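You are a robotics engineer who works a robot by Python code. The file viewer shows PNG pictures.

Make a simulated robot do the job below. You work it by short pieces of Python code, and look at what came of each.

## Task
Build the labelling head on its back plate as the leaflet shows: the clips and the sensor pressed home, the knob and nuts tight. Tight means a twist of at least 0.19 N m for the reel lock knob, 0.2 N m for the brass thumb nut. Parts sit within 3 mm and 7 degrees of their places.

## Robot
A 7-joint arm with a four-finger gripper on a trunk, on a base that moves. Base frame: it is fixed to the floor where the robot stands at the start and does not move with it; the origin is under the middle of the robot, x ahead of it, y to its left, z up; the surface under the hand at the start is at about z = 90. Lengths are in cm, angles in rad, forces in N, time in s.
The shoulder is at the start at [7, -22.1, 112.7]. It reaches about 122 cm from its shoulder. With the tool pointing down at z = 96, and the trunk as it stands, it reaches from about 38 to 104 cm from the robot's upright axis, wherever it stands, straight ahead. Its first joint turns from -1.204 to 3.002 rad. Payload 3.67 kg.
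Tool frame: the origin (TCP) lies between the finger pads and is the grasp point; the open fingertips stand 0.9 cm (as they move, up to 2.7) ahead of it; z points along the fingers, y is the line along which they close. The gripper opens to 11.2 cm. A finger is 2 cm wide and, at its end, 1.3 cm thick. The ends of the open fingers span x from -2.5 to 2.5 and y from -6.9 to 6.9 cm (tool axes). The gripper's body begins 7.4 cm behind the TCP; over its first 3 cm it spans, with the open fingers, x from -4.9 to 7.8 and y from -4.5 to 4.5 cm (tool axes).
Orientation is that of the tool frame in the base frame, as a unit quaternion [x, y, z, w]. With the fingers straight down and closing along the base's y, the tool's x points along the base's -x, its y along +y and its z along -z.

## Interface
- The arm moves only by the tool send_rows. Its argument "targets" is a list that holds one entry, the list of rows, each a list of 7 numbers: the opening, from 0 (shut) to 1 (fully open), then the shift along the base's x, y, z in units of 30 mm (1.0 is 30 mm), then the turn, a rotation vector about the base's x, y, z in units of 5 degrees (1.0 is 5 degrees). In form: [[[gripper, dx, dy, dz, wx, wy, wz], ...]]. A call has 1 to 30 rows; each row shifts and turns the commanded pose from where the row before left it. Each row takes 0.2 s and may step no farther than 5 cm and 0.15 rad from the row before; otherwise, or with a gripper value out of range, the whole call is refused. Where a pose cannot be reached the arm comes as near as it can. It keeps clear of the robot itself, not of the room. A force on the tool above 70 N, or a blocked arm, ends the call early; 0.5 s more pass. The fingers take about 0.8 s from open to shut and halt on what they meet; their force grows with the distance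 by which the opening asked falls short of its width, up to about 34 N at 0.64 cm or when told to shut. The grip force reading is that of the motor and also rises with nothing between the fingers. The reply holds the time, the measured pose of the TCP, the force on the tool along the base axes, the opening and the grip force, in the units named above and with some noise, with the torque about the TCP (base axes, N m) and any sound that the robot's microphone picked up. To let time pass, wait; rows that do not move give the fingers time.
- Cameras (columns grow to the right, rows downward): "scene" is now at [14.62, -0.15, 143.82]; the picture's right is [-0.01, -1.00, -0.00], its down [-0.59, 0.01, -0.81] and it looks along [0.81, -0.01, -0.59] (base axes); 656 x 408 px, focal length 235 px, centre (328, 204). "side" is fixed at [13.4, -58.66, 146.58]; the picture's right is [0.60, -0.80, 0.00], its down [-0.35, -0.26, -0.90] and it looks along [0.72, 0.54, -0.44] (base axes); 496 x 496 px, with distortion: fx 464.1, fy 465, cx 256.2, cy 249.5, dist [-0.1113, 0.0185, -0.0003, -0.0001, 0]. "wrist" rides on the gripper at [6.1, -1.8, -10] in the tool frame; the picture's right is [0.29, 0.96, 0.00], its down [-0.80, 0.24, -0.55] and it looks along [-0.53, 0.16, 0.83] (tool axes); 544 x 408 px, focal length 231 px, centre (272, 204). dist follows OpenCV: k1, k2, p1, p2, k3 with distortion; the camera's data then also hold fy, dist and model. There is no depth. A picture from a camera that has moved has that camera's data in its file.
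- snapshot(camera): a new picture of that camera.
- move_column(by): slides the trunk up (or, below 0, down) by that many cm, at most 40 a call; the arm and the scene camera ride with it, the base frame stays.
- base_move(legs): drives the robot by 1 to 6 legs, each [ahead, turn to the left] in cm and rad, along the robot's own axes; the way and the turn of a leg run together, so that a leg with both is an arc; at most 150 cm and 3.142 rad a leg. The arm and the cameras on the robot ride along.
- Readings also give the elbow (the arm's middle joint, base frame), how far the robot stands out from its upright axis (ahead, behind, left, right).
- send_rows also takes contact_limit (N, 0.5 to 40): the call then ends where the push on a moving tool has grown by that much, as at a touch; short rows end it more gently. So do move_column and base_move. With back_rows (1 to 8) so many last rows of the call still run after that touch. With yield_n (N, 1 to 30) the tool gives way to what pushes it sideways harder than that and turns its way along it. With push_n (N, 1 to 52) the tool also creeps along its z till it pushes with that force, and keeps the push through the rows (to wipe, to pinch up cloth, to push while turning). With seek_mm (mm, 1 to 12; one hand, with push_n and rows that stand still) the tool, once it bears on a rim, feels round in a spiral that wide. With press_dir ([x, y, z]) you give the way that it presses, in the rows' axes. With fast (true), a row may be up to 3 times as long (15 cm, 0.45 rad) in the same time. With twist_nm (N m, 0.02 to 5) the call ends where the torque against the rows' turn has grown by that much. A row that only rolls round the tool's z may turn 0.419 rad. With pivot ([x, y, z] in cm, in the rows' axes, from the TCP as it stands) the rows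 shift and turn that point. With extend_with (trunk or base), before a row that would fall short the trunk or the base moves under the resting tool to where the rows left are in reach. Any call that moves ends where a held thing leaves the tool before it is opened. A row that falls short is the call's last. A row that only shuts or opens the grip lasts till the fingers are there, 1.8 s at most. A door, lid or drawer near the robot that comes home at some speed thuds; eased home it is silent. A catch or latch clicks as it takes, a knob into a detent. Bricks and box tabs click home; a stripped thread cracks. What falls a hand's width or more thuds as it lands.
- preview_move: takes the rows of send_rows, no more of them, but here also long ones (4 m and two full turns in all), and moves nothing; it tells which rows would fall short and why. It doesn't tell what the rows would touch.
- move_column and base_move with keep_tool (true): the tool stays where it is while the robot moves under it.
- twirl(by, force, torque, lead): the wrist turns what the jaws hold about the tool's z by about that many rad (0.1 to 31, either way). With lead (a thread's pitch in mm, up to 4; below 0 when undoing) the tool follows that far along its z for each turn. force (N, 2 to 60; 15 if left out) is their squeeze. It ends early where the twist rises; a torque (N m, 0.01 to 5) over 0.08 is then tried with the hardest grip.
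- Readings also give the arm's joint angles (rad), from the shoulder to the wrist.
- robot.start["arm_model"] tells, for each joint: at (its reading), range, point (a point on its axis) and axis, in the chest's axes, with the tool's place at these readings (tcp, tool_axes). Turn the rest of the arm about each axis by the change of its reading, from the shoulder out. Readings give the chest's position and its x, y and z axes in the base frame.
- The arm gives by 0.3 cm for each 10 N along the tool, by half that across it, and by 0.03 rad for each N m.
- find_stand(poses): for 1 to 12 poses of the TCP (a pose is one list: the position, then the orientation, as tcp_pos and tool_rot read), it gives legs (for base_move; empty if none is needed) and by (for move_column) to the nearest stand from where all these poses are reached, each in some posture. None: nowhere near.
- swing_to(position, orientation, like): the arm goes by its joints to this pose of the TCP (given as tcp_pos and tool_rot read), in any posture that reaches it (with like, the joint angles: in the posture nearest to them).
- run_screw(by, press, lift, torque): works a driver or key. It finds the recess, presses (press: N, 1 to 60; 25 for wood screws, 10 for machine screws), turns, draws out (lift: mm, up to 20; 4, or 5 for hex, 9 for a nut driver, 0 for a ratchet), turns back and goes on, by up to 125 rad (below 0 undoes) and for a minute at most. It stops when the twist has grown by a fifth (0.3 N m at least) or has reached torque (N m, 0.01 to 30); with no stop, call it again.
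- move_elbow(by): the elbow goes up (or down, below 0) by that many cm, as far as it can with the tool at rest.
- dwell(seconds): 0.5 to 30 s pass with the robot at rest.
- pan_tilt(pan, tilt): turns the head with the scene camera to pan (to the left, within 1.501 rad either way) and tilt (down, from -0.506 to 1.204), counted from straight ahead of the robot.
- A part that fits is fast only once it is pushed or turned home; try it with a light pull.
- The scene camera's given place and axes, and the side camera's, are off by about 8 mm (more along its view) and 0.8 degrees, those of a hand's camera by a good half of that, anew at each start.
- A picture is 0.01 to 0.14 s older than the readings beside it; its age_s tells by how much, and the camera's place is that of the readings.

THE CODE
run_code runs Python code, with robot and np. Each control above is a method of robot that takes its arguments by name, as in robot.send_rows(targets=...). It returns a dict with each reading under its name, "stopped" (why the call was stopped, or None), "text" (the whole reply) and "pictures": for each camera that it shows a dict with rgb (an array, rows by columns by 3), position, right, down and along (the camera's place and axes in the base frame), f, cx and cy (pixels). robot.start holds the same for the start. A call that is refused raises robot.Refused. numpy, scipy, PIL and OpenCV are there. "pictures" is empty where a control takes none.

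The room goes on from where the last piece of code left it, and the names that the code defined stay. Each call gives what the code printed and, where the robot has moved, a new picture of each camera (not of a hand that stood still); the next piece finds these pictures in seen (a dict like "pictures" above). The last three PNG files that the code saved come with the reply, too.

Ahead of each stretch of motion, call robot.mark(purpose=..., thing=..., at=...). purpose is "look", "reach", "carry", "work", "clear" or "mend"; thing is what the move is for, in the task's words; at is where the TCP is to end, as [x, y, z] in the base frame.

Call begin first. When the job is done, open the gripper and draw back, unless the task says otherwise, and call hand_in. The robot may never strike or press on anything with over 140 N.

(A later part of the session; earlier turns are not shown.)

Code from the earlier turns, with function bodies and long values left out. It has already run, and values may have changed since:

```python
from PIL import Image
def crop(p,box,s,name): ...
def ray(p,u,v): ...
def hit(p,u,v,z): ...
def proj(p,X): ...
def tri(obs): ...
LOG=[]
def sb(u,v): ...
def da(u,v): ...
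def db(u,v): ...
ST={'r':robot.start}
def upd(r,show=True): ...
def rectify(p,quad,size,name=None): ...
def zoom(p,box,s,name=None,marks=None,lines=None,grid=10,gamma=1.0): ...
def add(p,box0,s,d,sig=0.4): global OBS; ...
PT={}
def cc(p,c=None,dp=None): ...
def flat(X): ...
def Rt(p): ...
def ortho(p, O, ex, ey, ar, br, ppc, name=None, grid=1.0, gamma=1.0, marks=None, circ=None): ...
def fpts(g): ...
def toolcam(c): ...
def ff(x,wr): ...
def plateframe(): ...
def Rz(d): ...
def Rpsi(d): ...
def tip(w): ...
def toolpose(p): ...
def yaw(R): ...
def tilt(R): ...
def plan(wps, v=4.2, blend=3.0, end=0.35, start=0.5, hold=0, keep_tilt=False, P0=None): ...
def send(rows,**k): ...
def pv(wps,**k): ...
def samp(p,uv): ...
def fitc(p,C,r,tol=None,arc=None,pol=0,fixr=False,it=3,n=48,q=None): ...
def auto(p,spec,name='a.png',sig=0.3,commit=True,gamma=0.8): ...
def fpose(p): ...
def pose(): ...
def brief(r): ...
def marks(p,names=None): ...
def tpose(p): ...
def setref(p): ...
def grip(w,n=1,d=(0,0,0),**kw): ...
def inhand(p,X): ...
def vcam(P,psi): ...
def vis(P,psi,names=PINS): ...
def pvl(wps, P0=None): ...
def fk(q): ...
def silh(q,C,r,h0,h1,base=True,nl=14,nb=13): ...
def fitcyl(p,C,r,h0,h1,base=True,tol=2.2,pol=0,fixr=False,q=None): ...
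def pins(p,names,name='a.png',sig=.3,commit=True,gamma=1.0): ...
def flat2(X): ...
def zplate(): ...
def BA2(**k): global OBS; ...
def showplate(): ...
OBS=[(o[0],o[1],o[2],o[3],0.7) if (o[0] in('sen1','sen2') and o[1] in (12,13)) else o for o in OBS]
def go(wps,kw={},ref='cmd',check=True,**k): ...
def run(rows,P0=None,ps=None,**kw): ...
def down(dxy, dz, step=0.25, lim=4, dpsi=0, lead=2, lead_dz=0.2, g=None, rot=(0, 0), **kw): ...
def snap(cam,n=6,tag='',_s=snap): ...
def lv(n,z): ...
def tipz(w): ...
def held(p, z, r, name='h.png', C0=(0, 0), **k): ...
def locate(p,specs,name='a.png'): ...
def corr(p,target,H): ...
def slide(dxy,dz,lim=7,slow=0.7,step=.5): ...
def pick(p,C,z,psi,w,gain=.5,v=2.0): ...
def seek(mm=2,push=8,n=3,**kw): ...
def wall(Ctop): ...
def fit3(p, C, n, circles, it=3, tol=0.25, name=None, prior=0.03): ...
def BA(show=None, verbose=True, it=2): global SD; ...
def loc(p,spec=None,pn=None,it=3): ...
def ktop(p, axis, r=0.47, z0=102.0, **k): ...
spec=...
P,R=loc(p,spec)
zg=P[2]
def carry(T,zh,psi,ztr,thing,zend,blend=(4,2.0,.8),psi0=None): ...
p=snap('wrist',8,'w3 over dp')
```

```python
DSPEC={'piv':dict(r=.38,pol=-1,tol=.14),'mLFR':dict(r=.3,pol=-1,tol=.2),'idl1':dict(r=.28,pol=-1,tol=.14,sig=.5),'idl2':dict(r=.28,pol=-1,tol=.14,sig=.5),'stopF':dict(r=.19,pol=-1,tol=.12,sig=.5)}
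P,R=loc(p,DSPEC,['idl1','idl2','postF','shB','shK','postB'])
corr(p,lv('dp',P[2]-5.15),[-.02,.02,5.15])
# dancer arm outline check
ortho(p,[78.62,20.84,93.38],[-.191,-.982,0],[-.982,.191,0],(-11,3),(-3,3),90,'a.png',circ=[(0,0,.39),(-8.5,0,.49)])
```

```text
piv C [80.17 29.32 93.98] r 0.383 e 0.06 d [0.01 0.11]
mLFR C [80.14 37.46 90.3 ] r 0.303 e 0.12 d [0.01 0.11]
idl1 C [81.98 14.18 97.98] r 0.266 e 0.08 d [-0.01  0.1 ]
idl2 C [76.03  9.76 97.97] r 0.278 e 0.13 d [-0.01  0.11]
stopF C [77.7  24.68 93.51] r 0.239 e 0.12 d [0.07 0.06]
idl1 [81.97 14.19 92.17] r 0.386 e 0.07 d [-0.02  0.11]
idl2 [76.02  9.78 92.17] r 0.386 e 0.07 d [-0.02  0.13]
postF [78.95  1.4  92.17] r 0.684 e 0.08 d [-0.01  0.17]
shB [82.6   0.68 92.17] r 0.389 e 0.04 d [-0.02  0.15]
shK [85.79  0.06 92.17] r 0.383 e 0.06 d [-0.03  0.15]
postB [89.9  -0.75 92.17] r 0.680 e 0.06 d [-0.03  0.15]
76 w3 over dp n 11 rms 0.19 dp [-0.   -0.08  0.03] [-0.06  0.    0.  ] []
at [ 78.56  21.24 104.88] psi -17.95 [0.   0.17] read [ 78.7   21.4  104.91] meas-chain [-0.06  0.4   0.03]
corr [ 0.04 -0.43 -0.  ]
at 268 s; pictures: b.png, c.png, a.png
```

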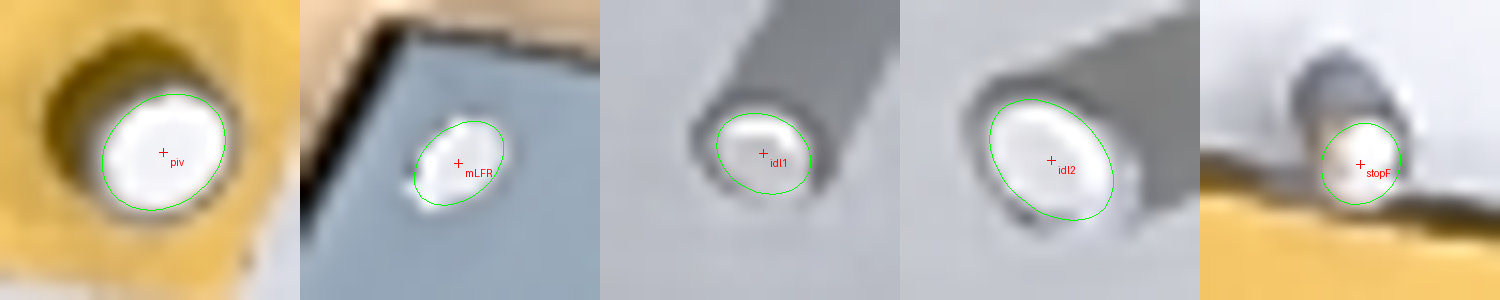

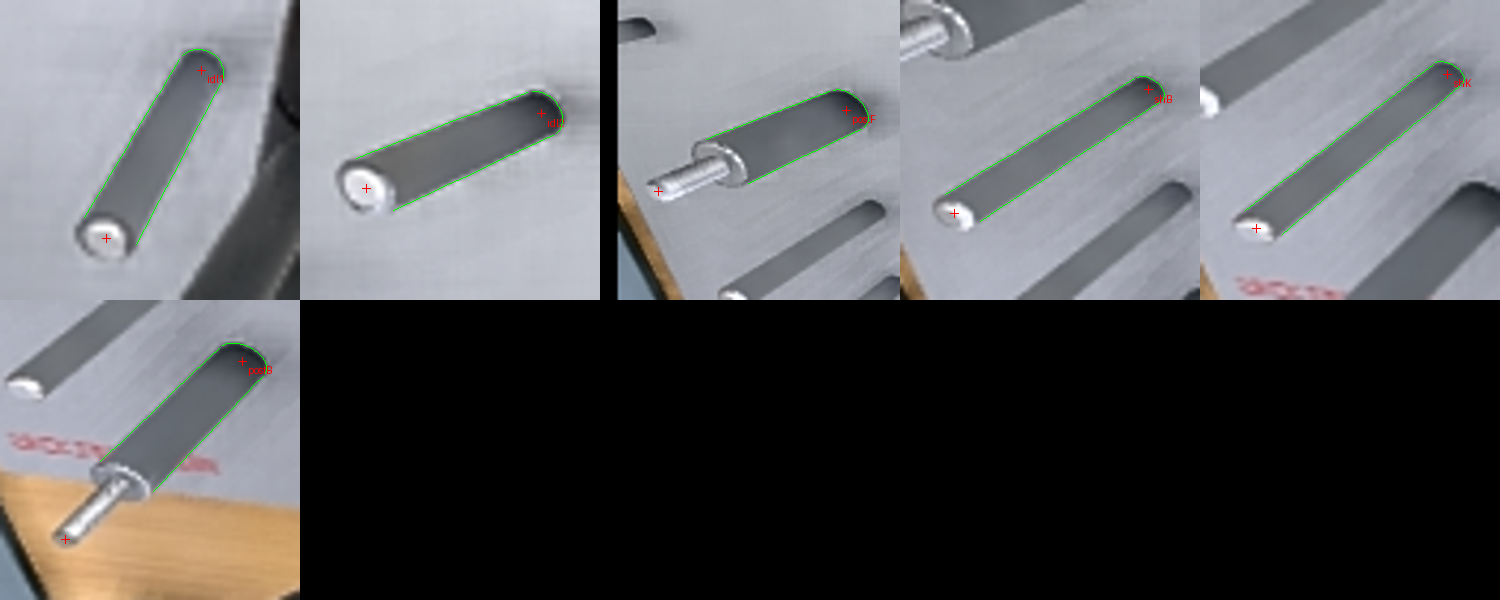

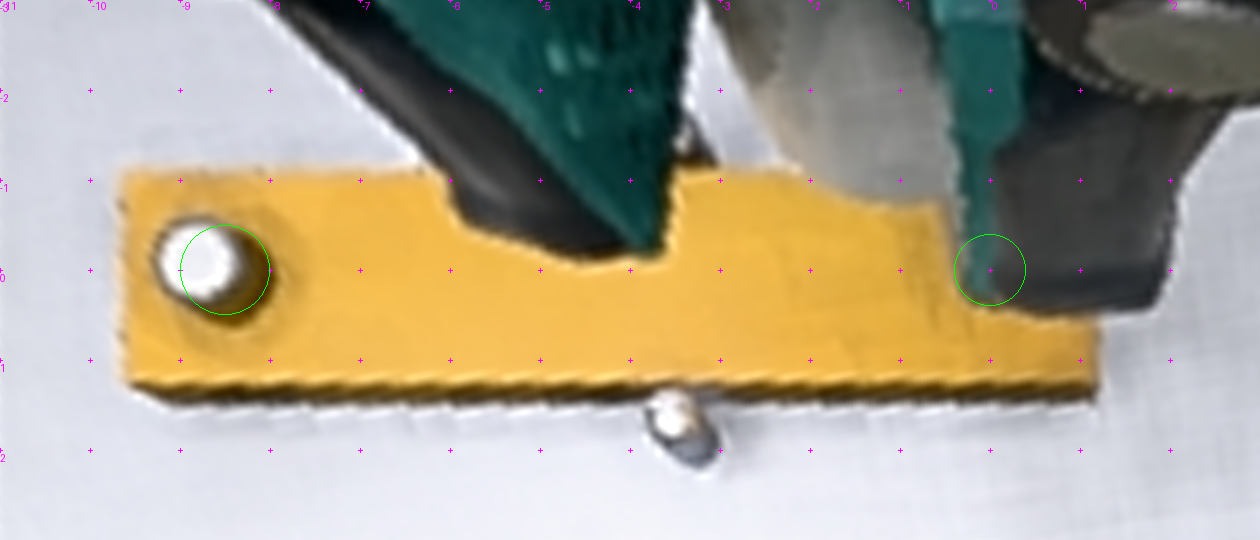

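```python
def nudge(d,n=2,hold=1):
    g=ST['g'];return run([[g,d[0]/3/n,d[1]/3/n,d[2]/3/n,0,0,0]]*n+[[g,0,0,0,0,0,0]]*hold)
nudge((0.02,-0.34,-0.25))
p=snap('wrist',8,'w3 over dp 2')
P,R=loc(p,DSPEC,['idl1','idl2','postF','shB','shK','postB'])
corr(p,lv('dp',P[2]-5.15),[-.02,.02,5.15])
```

```text
t268.8 P [ 78.71  20.8  104.59] psi -18.10 tilt [0.04 0.2 ] F [-0.4, 0.2, 0.4] T [-0.02, -0.05, 0.02] w 2.13 gf 33.2 j7 1.23 | stop: None []
   cmd [ 78.64  20.5  104.6 ] meas-cmd [ 0.07  0.3  -0.01]
piv C [80.28 29.23 93.98] r 0.378 e 0.05 d [0.11 0.02]
mLFR C [80.25 37.37 90.31] r 0.280 e 0.12 d [0.11 0.01]
idl1 C [82.06 14.13 97.98] r 0.281 e 0.07 d [0.06 0.05]
idl2 C [76.1   9.73 97.97] r 0.272 e 0.06 d [0.06 0.08]
stopF C [77.75 24.62 93.52] r 0.187 e 0.06 d [0.11 0.  ]
idl1 [82.04 14.14 92.17] r 0.383 e 0.04 d [0.04 0.06]
idl2 [76.1   9.73 92.17] r 0.386 e 0.08 d [0.06 0.09]
postF [79.    1.36 92.17] r 0.685 e 0.09 d [0.04 0.12]
shB [82.64  0.64 92.17] r 0.386 e 0.06 d [0.02 0.11]
shK [85.82  0.02 92.17] r 0.383 e 0.07 d [-0.    0.12]
postB [89.92 -0.8  92.17] r 0.678 e 0.06 d [-0.   0.1]
77 w3 over dp 2 n 11 rms 0.10 dp [-0.09 -0.02  0.06] [-0.05  0.01  0.07] []
at [ 78.62  20.77 104.65] psi -18.02 [0.03 0.15] read [ 78.75  20.74 104.64] meas-chain [-0.02  0.27  0.05]
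corr [-0.03  0.04 -0.  ]
at 269 s; pictures: scene, wrist, side, b.png, c.png
```

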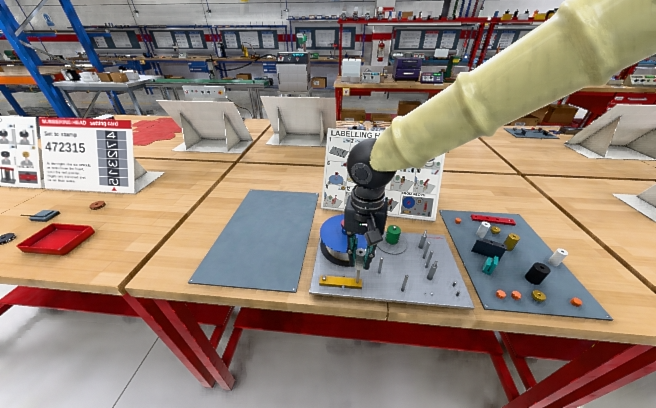

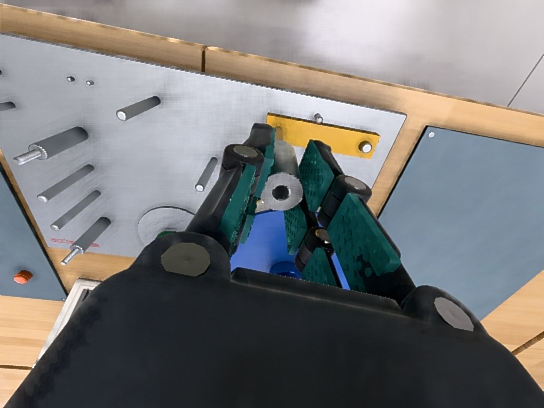

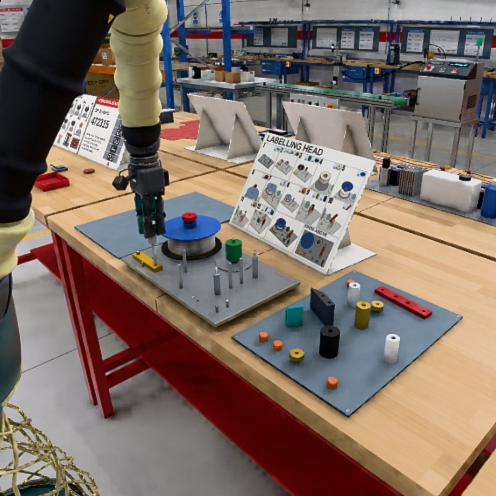

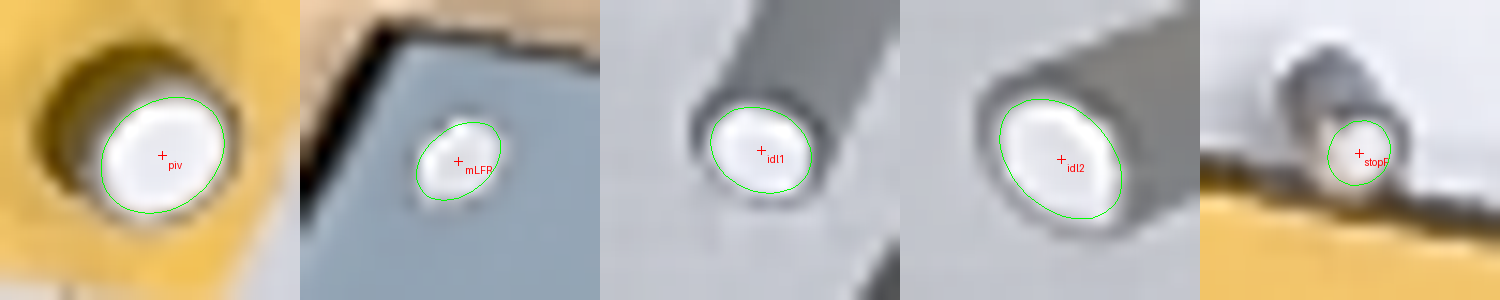

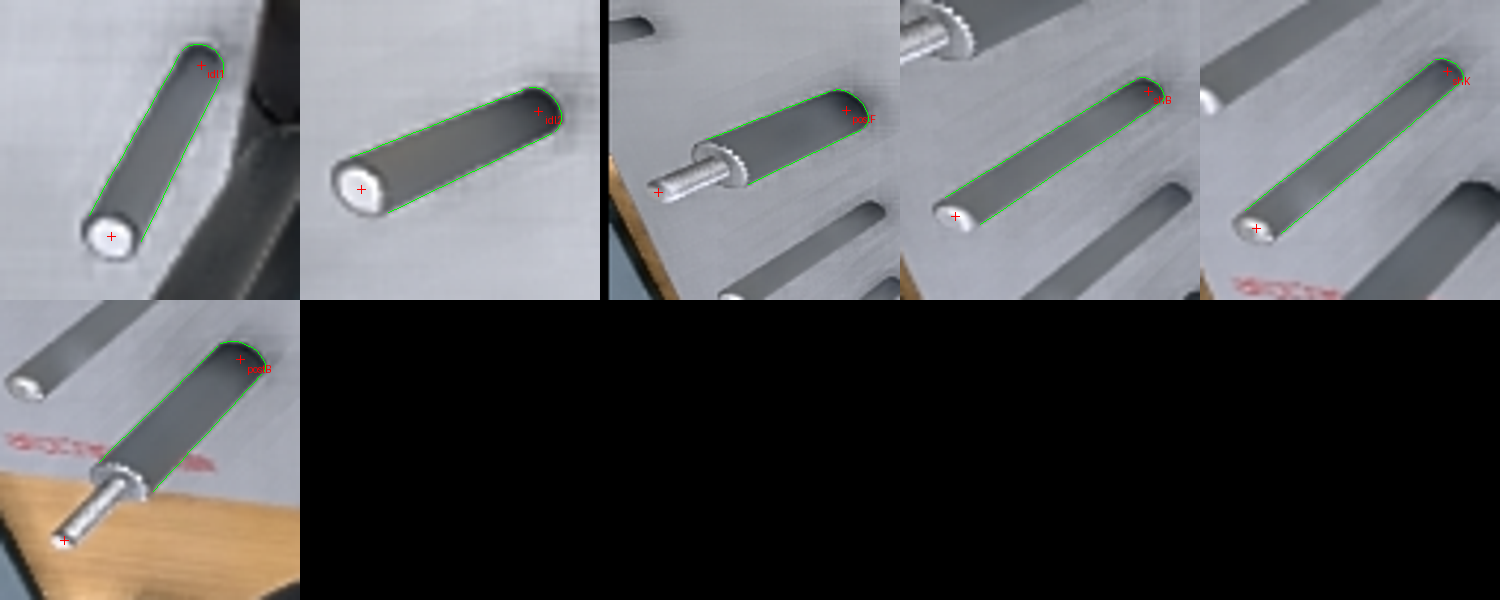

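```python
def rebias(b):
    ST['cmd']=(ST['cmd'][0]+np.array(b),ST['cmd'][1])
rebias([-.02,.29,.03])
def insert(dxy,zend,lim=9,first=0.9,s1=.15,s2=.48,last=.5,hold=2):
    g=ST['g'];c=ST['cmd'][0].copy();dz=c[2]-zend; ST['last']=(c+np.r_[dxy,0],ST['cmd'][1])
    n1=int(round(first/s1));mid=dz-first-last;n2=int(np.ceil(mid/s2))
    st=[s1]*n1+[mid/n2]*n2+[last*.5,last*.3,last*.2]+[0]*hold
    rows=[[g,dxy[0]/3*(k==0),dxy[1]/3*(k==0),-s/3,0,0,0] for k,s in enumerate(st)]
    return run(rows,contact_limit=lim)
r=insert((-0.01,0.02),98.5)
```

```text
t273.2 P [78.59 20.75 98.55] psi -18.12 tilt [-0.08  0.08] F [-0.4, -0.4, 1.0] T [0.02, -0.02, -0.01] w 2.13 gf 33.7 j7 1.28 | stop: None ['mean force: [0.18, 0.68, -0.05]']
   cmd [78.61 20.81 98.5 ] meas-cmd [-0.02 -0.06  0.05]
at 273 s; pictures: scene, wrist, side
```

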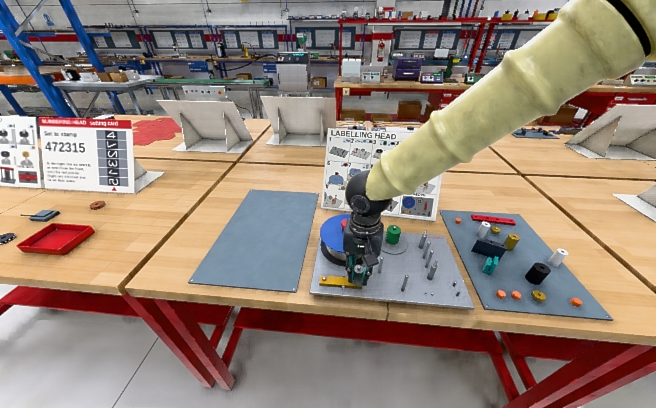

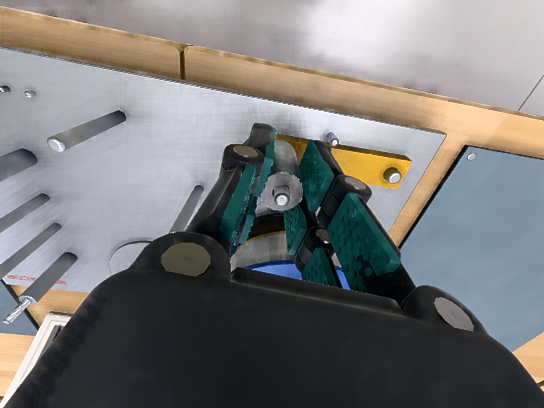

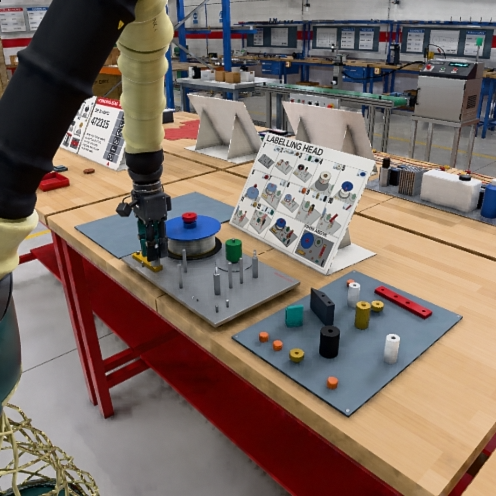

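```python
p=snap('wrist',8,'w3 on dp')
P,R=loc(p,{k:DSPEC[k] for k in ('piv','mLFR','idl2')},['idl2',('shB',dict(h1=3)),('shK',dict(h1=4)),'postB'])
auto(p,{'dp':dict(r=.28,pol=-1,tol=.14)},'a.png',commit=False)
def fetch(C,zg,psi,w,thing,prev,wrel=None,zup=105.0,ztr=None,zin=None,via=None,end=.2,blend=None):
    # let go of prev, rise, travel and come straight down round the next thing
    c=ST['cmd'][0].copy();psi0=ST['psi'];ztr=zup if ztr is None else ztr;zin=zg+6.5 if zin is None else zin
    robot.mark(purpose='clear',thing=prev,at=[float(c[0]),float(c[1]),float(zup)])
    if wrel: grip(wrel)
    w0=ST['g']*11.2
    C=np.array(C[:2],float);d=C-c[:2];d/=np.linalg.norm(d)
    robot.mark(purpose='reach',thing=thing,at=[float(C[0]),float(C[1]),float(zg)])
    wps=[([c[0],c[1],zup],psi0,w0)]+(via or [])+[([*(C-d*3.5),ztr],psi,w),([*C,zin],psi,w),([*C,zg],psi,w)]
    return go(wps,blend=blend or [1.8]+[5]*len(via or [])+[3.5,1.5],end=end)
fetch(PT['w2'],95.4,10,4.2,'white guide roller','white guide roller',wrel=3.6,zup=105.0,ztr=103.8,zin=101)
p=snap('wrist',6,'at w2')
held(p,0.15,.44,pol=1,tol=.35)
```

```text
piv C [80.14 29.16 93.99] r 0.376 e 0.08 d [-0.03 -0.05]
mLFR C [80.13 37.27 90.31] r 0.290 e 0.11 d [-0.02 -0.09]
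idl2 C [76.03  9.7  97.97] r 0.325 e 0.20 d [-0.01  0.06]
idl2 [75.96  9.69 92.16] r 0.388 e 0.09 d [-0.07  0.04]
shB [82.5   0.59 92.16] r 0.389 e 0.07 d [-0.12  0.06]
shK [85.68 -0.03 92.16] r 0.384 e 0.05 d [-0.13  0.06]
postB [89.77 -0.84 92.16] r 0.681 e 0.04 d [-0.15  0.06]
78 w3 on dp n 7 rms 0.28 dp [0.01 0.01 0.06] [ 0.01 -0.05  0.1 ] []
at [78.61 20.77 98.61] psi -18.02 [-0.03  0.08] read [78.67 20.78 98.73] meas-chain [ 0.   -0.04  0.11]
dp C [78.63 20.83 99.22] r 0.283 e 0.13 d [ 0.01 -0.01]
t274.0 P [78.62 20.78 98.5 ] psi -18.12 tilt [-0.09  0.08] F [0.3, -0.5, -0.5] T [0.02, 0.0, -0.01] w 3.6 gf 0.0 j7 1.28 | stop: None ['mean force: [-0.06, 0.41, 0.09]']
   cmd [78.61 20.81 98.5 ] meas-cmd [ 0.01 -0.03  0.  ]
t277.9 P [ 95.21 -23.93  95.46] psi 10.08 tilt [-0.19 -0.07] F [0.5, -0.1, 0.2] T [-0.01, -0.04, -0.01] w 4.14 gf 0.2 j7 0.07 | stop: None []
   cmd [ 94.9  -23.86  95.4 ] meas-cmd [ 0.31 -0.07  0.06]
held [0.15 0.04 0.15] r 0.462 e 0.25
at 278 s; pictures: scene, wrist, side, c.png, a.png, h.png
```

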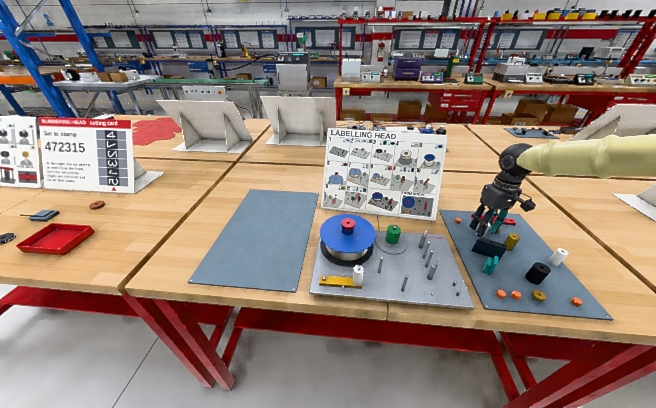

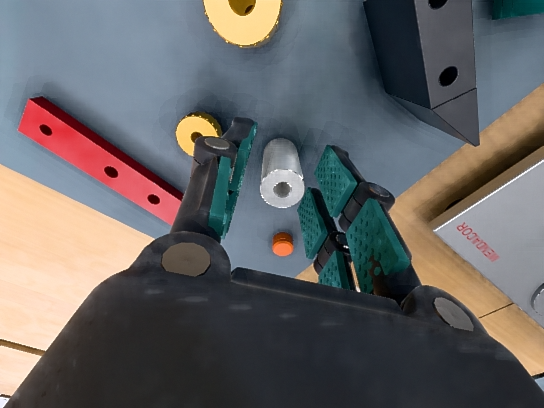

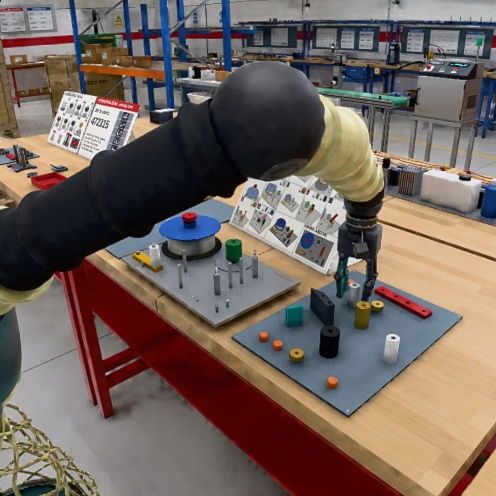

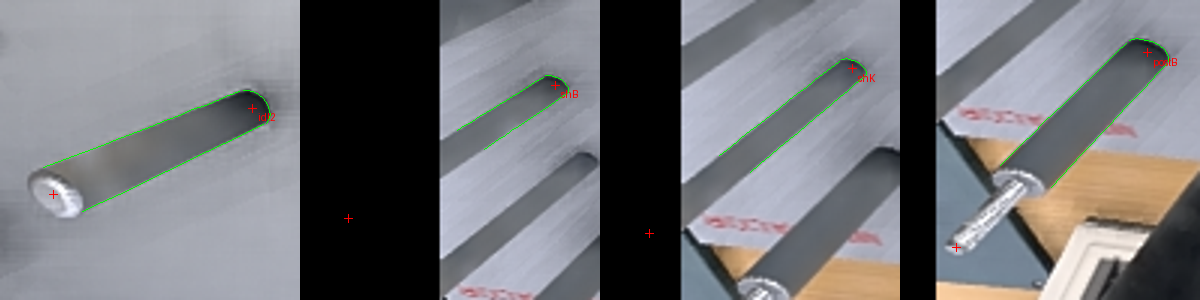

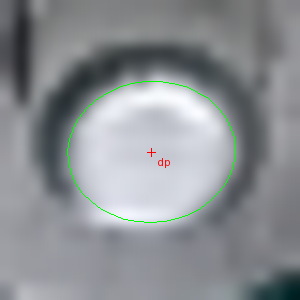

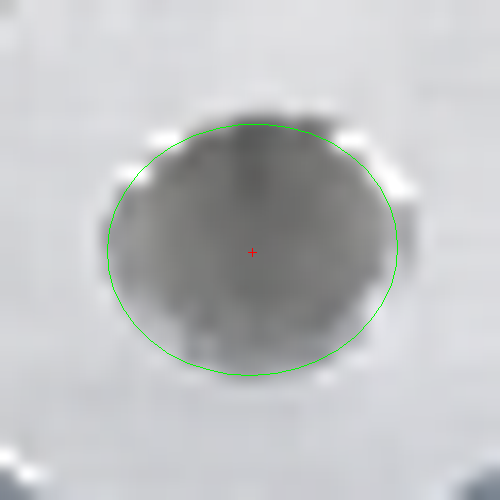

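```python
pW2=p
grip(0,n=2,d=(-.1,0,0))
p=snap('wrist',6,'w2 held')
H=held(p,0.15,.44,pol=1,tol=.25)
carry(PT['idl1'],103.6,30,106.5,'white guide roller',97.3)
p=snap('wrist',8,'w2 over idl1')
zoom(p,(0,0,544,330),2.7,'w.png',grid=20,marks=marks(p))
```

```text
t278.6 P [ 94.98 -23.92  95.38] psi 10.19 tilt [-0.2   0.01] F [-0.3, -0.5, -0.5] T [-0.04, 0.0, 0.02] w 2.22 gf 33.7 j7 0.07 | stop: None []
   cmd [ 94.8  -23.86  95.4 ] meas-cmd [ 0.18 -0.07 -0.02]
held [ 0.1  -0.02  0.15] r 0.471 e 0.22
t282.4 P [ 82.07  13.89 103.97] psi 30.08 tilt [0.31 0.01] F [-0.4, -0.7, -0.3] T [0.04, -0.01, 0.01] w 2.22 gf 33.6 j7 0.41 | stop: None []
   cmd [ 82.    14.08 103.6 ] meas-cmd [ 0.08 -0.19  0.37]
at 282 s; pictures: scene, wrist, side, h.png, w.png
```

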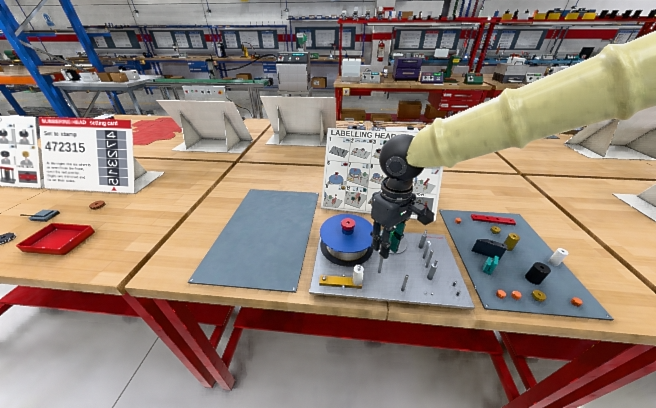

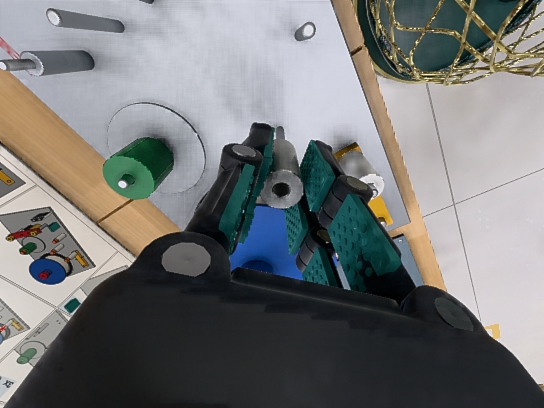

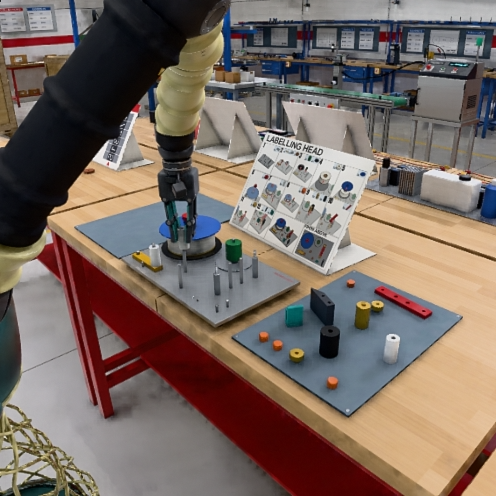

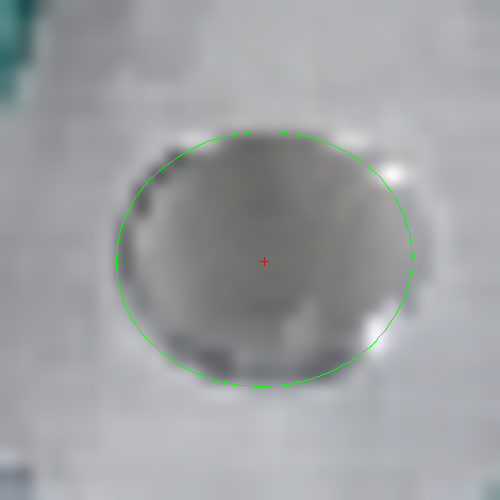

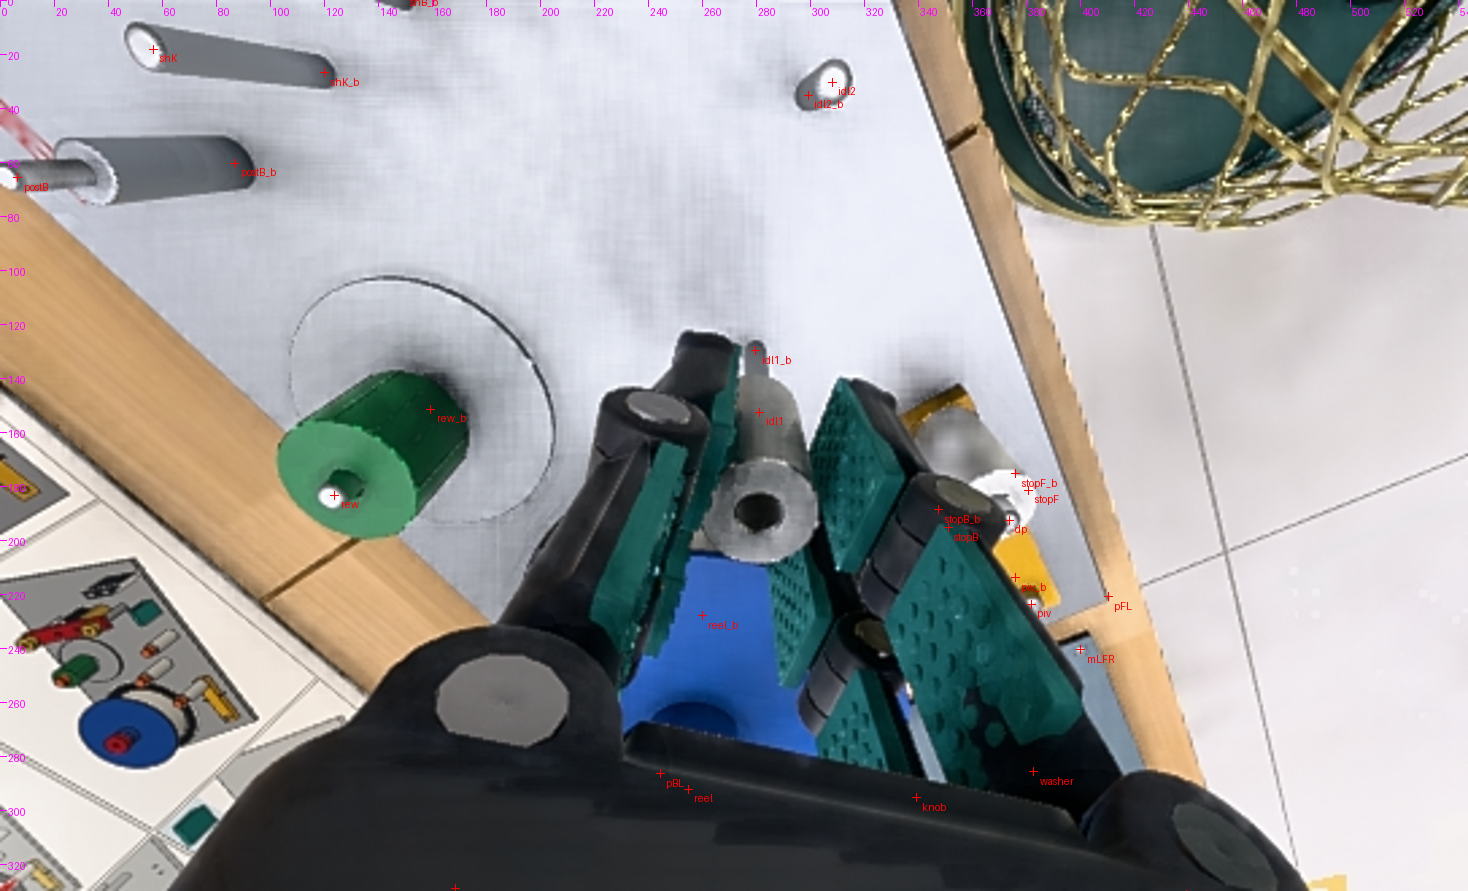

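```python
I1={'rew':dict(r=.28,pol=-1,tol=.2,sig=.4),'idl2':dict(r=.28,pol=-1,tol=.16,sig=.4),'shK':dict(r=.28,pol=-1,tol=.2,sig=.5,uv=(53,17)),'mLFR':dict(r=.3,pol=-1,tol=.2,sig=.6)}
P,R=loc(p,I1,[('shK',dict(tol=3)),('postB',dict(tol=3)),('idl1',dict(h1=3.0,tol=1.8))])
Ht=held(p,0.1,.44,pol=1,tol=.25,name=None)
Hb=held(p,5.07,1.2,name='h.png',tol=.25,arc=(130,230),fixr=True)
Hb0=held(LOG[77],5.15,1.2,name=None,tol=.25,arc=(130,230),fixr=True)
Ht0=held(LOG[77],0.18,.44,pol=1,tol=.25,name=None)
corr(p,lv('idl1',P[2]-5.07),Hb)
```

```text
rew C [92.58  7.43 98.79] r 0.324 e 0.22 d [ 0.17 -0.03]
idl2 C [76.03  9.67 97.96] r 0.272 e 0.11 d [-0.01  0.02]
shK C [85.93 -0.22 98.38] r 0.291 e 0.13 d [ 0.12 -0.13]
mLFR C [80.16 37.36 90.31] r 0.176 e 0.17 d [0.01 0.  ]
shK [85.87 -0.17 92.15] r 0.396 e 0.13 d [ 0.06 -0.08]
postB [90.01 -0.98 92.15] r 0.695 e 0.13 d [ 0.08 -0.08]
idl1 [82.01 14.1  92.15] r 0.384 e 0.05 d [0.02 0.02]
81 w2 over idl1 n 7 rms 0.19 dp [-0.01 -0.01 -0.13] [0.05 0.01 0.02] []
at [ 82.06  13.89 103.84] psi 30.10 [0.3  0.06] read [ 82.22  13.86 104.02] meas-chain [ 0.06 -0.19  0.24]
held [ 0.2  -0.03  0.1 ] r 0.432 e 0.26
held [ 0.1  -0.02  5.07] r 1.200 e 0.08
held [-0.03  0.01  5.15] r 1.200 e 0.09
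held [-0.06  0.02  0.18] r 0.455 e 0.24
corr [-0.02  0.25  0.  ]
at 282 s; pictures: b.png, c.png, h.png
```

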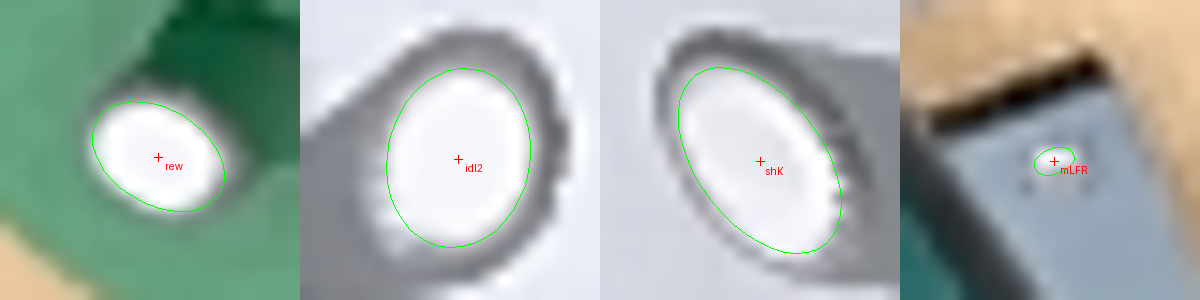

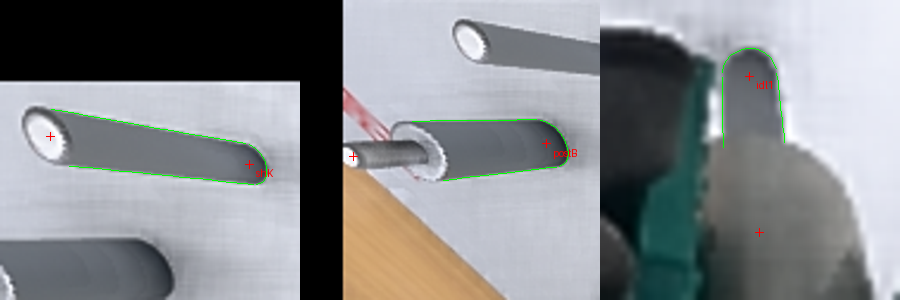

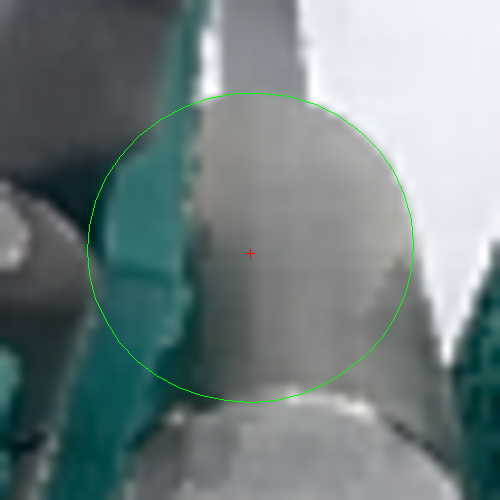

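```python
for q,nm in ((LOG[77],'a.png'),(LOG[80],None),(p,'b.png')):
    held(q,0.15,1.2,name=nm,tol=.2,arc=(-200,60),C0=(0.05,0))
    held(q,0.15,1.2,name=None,tol=.2,arc=(-120,60),C0=(0.05,0))
im=Image.new('RGB',(1400,900))
for k,q in enumerate((LOG[77],p)): im.paste(zoom(q,(245,120,315,210),10,grid=10),(700*k,0))
im.save('c.png')
```

```text
held [-0.    0.08  0.15] r 1.158 e 0.31
held [-0.11  0.08  0.15] r 1.078 e 0.28
held [0.11 0.03 0.15] r 1.152 e 0.40
held [0.01 0.02 0.15] r 1.077 e 0.25
held [0.15 0.01 0.15] r 1.194 e 0.27
held [0.03 0.03 0.15] r 1.089 e 0.30
at 282 s; pictures: a.png, b.png, c.png
```

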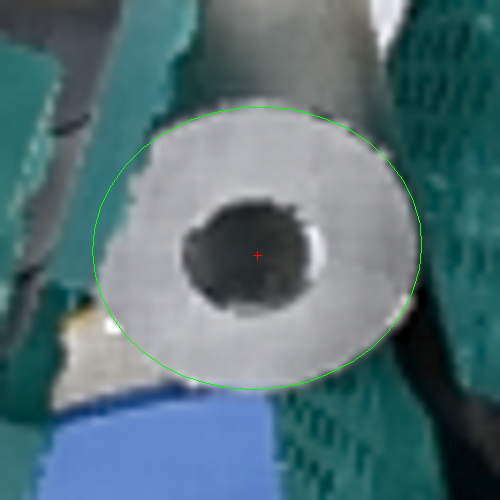

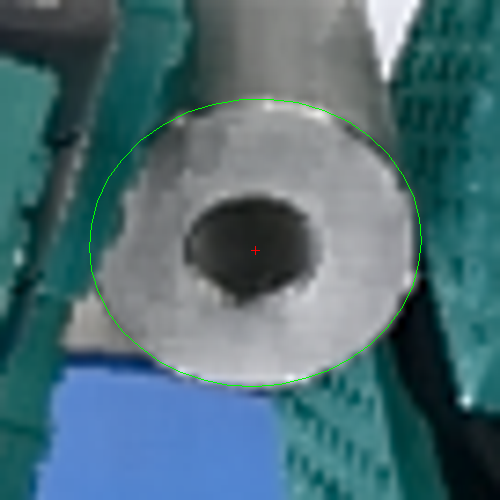

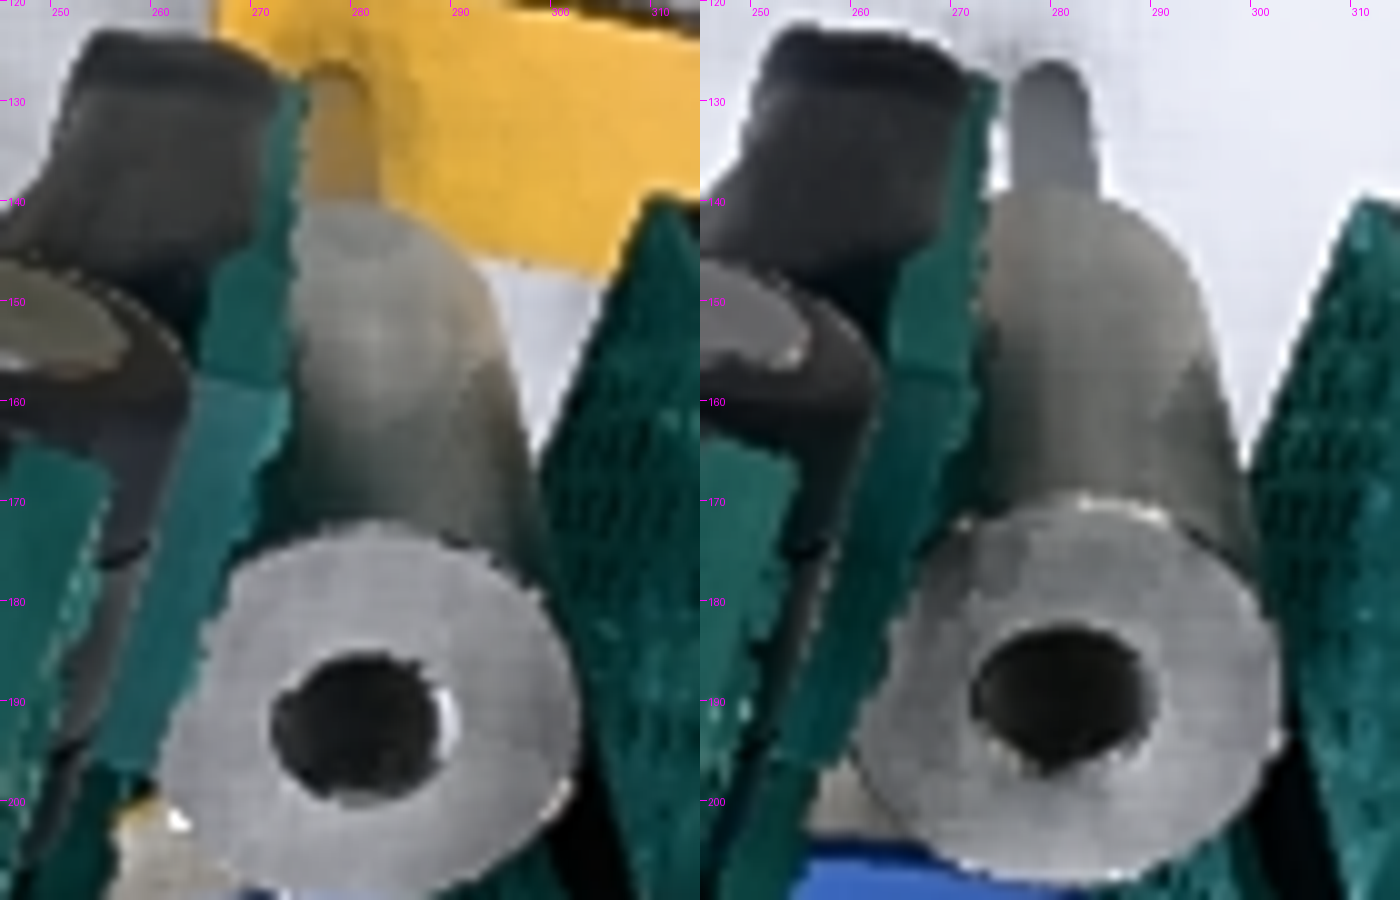

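```python
r=insert((0.03,0.17),97.22,first=1.05)
```

```text
t287.2 P [82.1  14.18 97.31] psi 30.03 tilt [-0.06 -0.05] F [-3.2, -2.0, 0.7] T [-0.05, 0.08, -0.03] w 2.22 gf 33.5 j7 0.47 | stop: None ['mean force: [-3.25, -2.64, 0.67]']
   cmd [82.03 14.25 97.22] meas-cmd [ 0.08 -0.08  0.09]
at 287 s; pictures: scene, wrist, side
```

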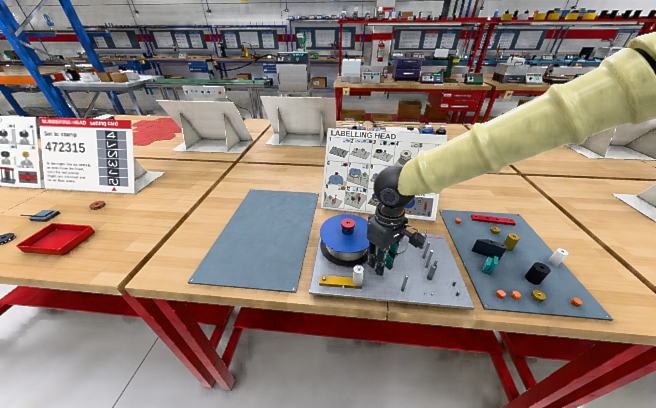

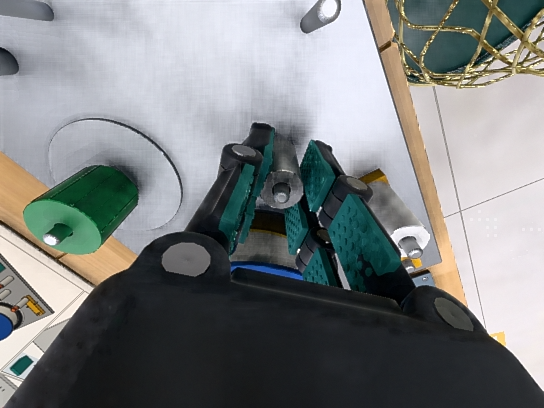

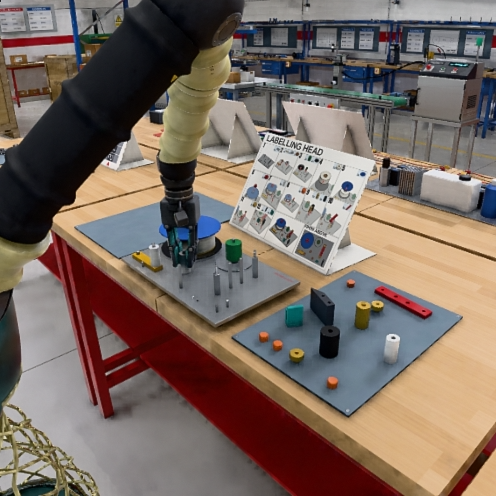

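```python
fetch(PT['w1'],95.4,-10,4.2,'white guide roller','white guide roller',wrel=3.5,zup=104.6,ztr=103.5,zin=101,end=.16)
p=snap('wrist',6,'at w1')
held(p,0.15,.44,pol=1,tol=.35)
```

```text
t288.6 P [82.04 14.27 97.34] psi 30.08 tilt [ 0.06 -0.04] F [0.2, -0.3, 0.0] T [0.01, -0.02, 0.0] w 3.54 gf 0.1 j7 0.48 | stop: None ['mean force: [-0.14, -0.95, 0.32]']
   cmd [82.03 14.25 97.22] meas-cmd [0.01 0.02 0.12]
t293.8 P [ 82.05 -38.01  95.46] psi -9.73 tilt [ 0.25 -0.2 ] F [-0.2, -0.1, -0.5] T [0.02, 0.01, -0.01] w 4.17 gf 0.0 j7 0.32 | stop: None []
   cmd [ 81.94 -37.88  95.4 ] meas-cmd [ 0.11 -0.13  0.06]
held [0.1  0.06 0.15] r 0.456 e 0.28
at 294 s; pictures: scene, wrist, side, h.png
```

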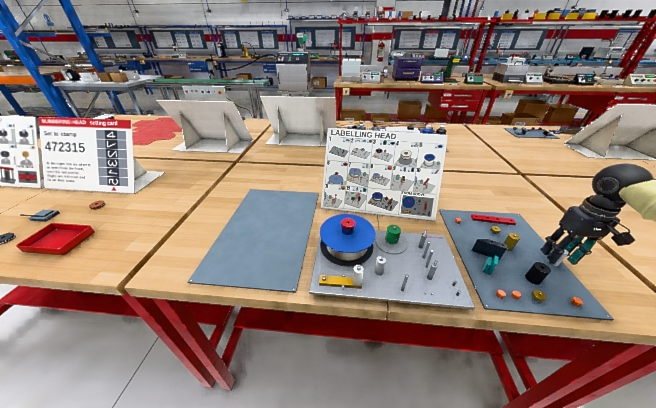

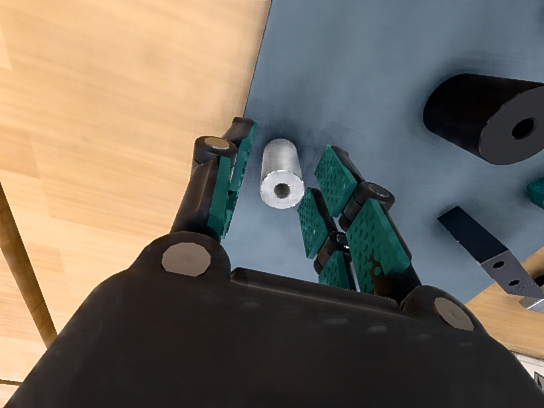

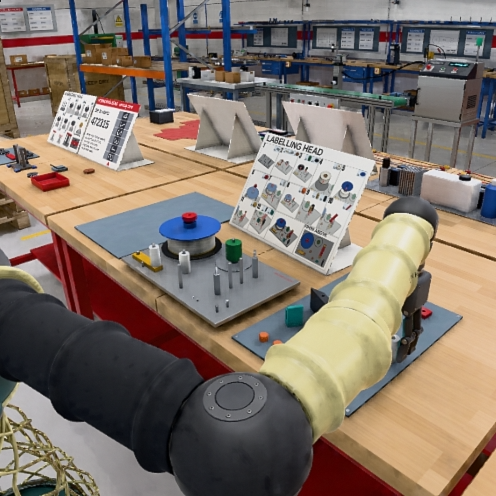

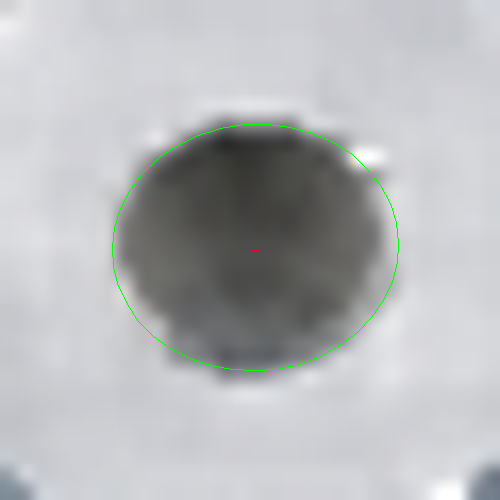

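```python
print(ST['r']['elbow'],ST['r']['joint angles'])
grip(0,n=2,d=(-.1,0.05,0))
carry(PT['idl2'],103.6,-10,106.3,'white guide roller',97.3)
print(ST['r']['elbow'],ST['r']['joint angles'])
p=snap('wrist',8,'w1 over idl2')
zoom(p,(0,0,544,330),2.7,'w.png',grid=20,marks=marks(p))
Hb=held(p,5.12,1.2,name='h.png',tol=.25,arc=(130,230),fixr=True)
Ht=held(p,0.15,.44,pol=1,tol=.25,name=None)
```

```text
[33.97, -41.86, 115.71] [2.662, 1.517, 0.531, 1.765, -1.518, -1.607, 0.323]
t295.4 P [ 81.82 -37.76  95.79] psi -9.78 tilt [ 0.15 -0.  ] F [0.4, -0.7, 0.1] T [-0.02, -0.01, 0.01] w 1.99 gf 33.6 j7 0.35 | stop: None []
   cmd [ 81.84 -37.83  95.4 ] meas-cmd [-0.02  0.07  0.39]
t300.3 P [ 76.2    9.46 103.61] psi -9.84 tilt [ 0.15 -0.07] F [0.4, 0.3, -0.5] T [-0.03, -0.01, 0.01] w 1.99 gf 33.3 j7 1.28 | stop: None []
   cmd [ 76.04   9.65 103.6 ] meas-cmd [ 0.16 -0.19  0.01]
[52.49, -30.31, 138.9] [2.494, 0.909, 0.838, 2.349, -1.148, -1.267, 1.276]
held [-0.09  0.05  5.12] r 1.200 e 0.10
held [-0.18  0.06  0.15] r 0.470 e 0.25
at 300 s; pictures: scene, wrist, side, w.png, h.png
```

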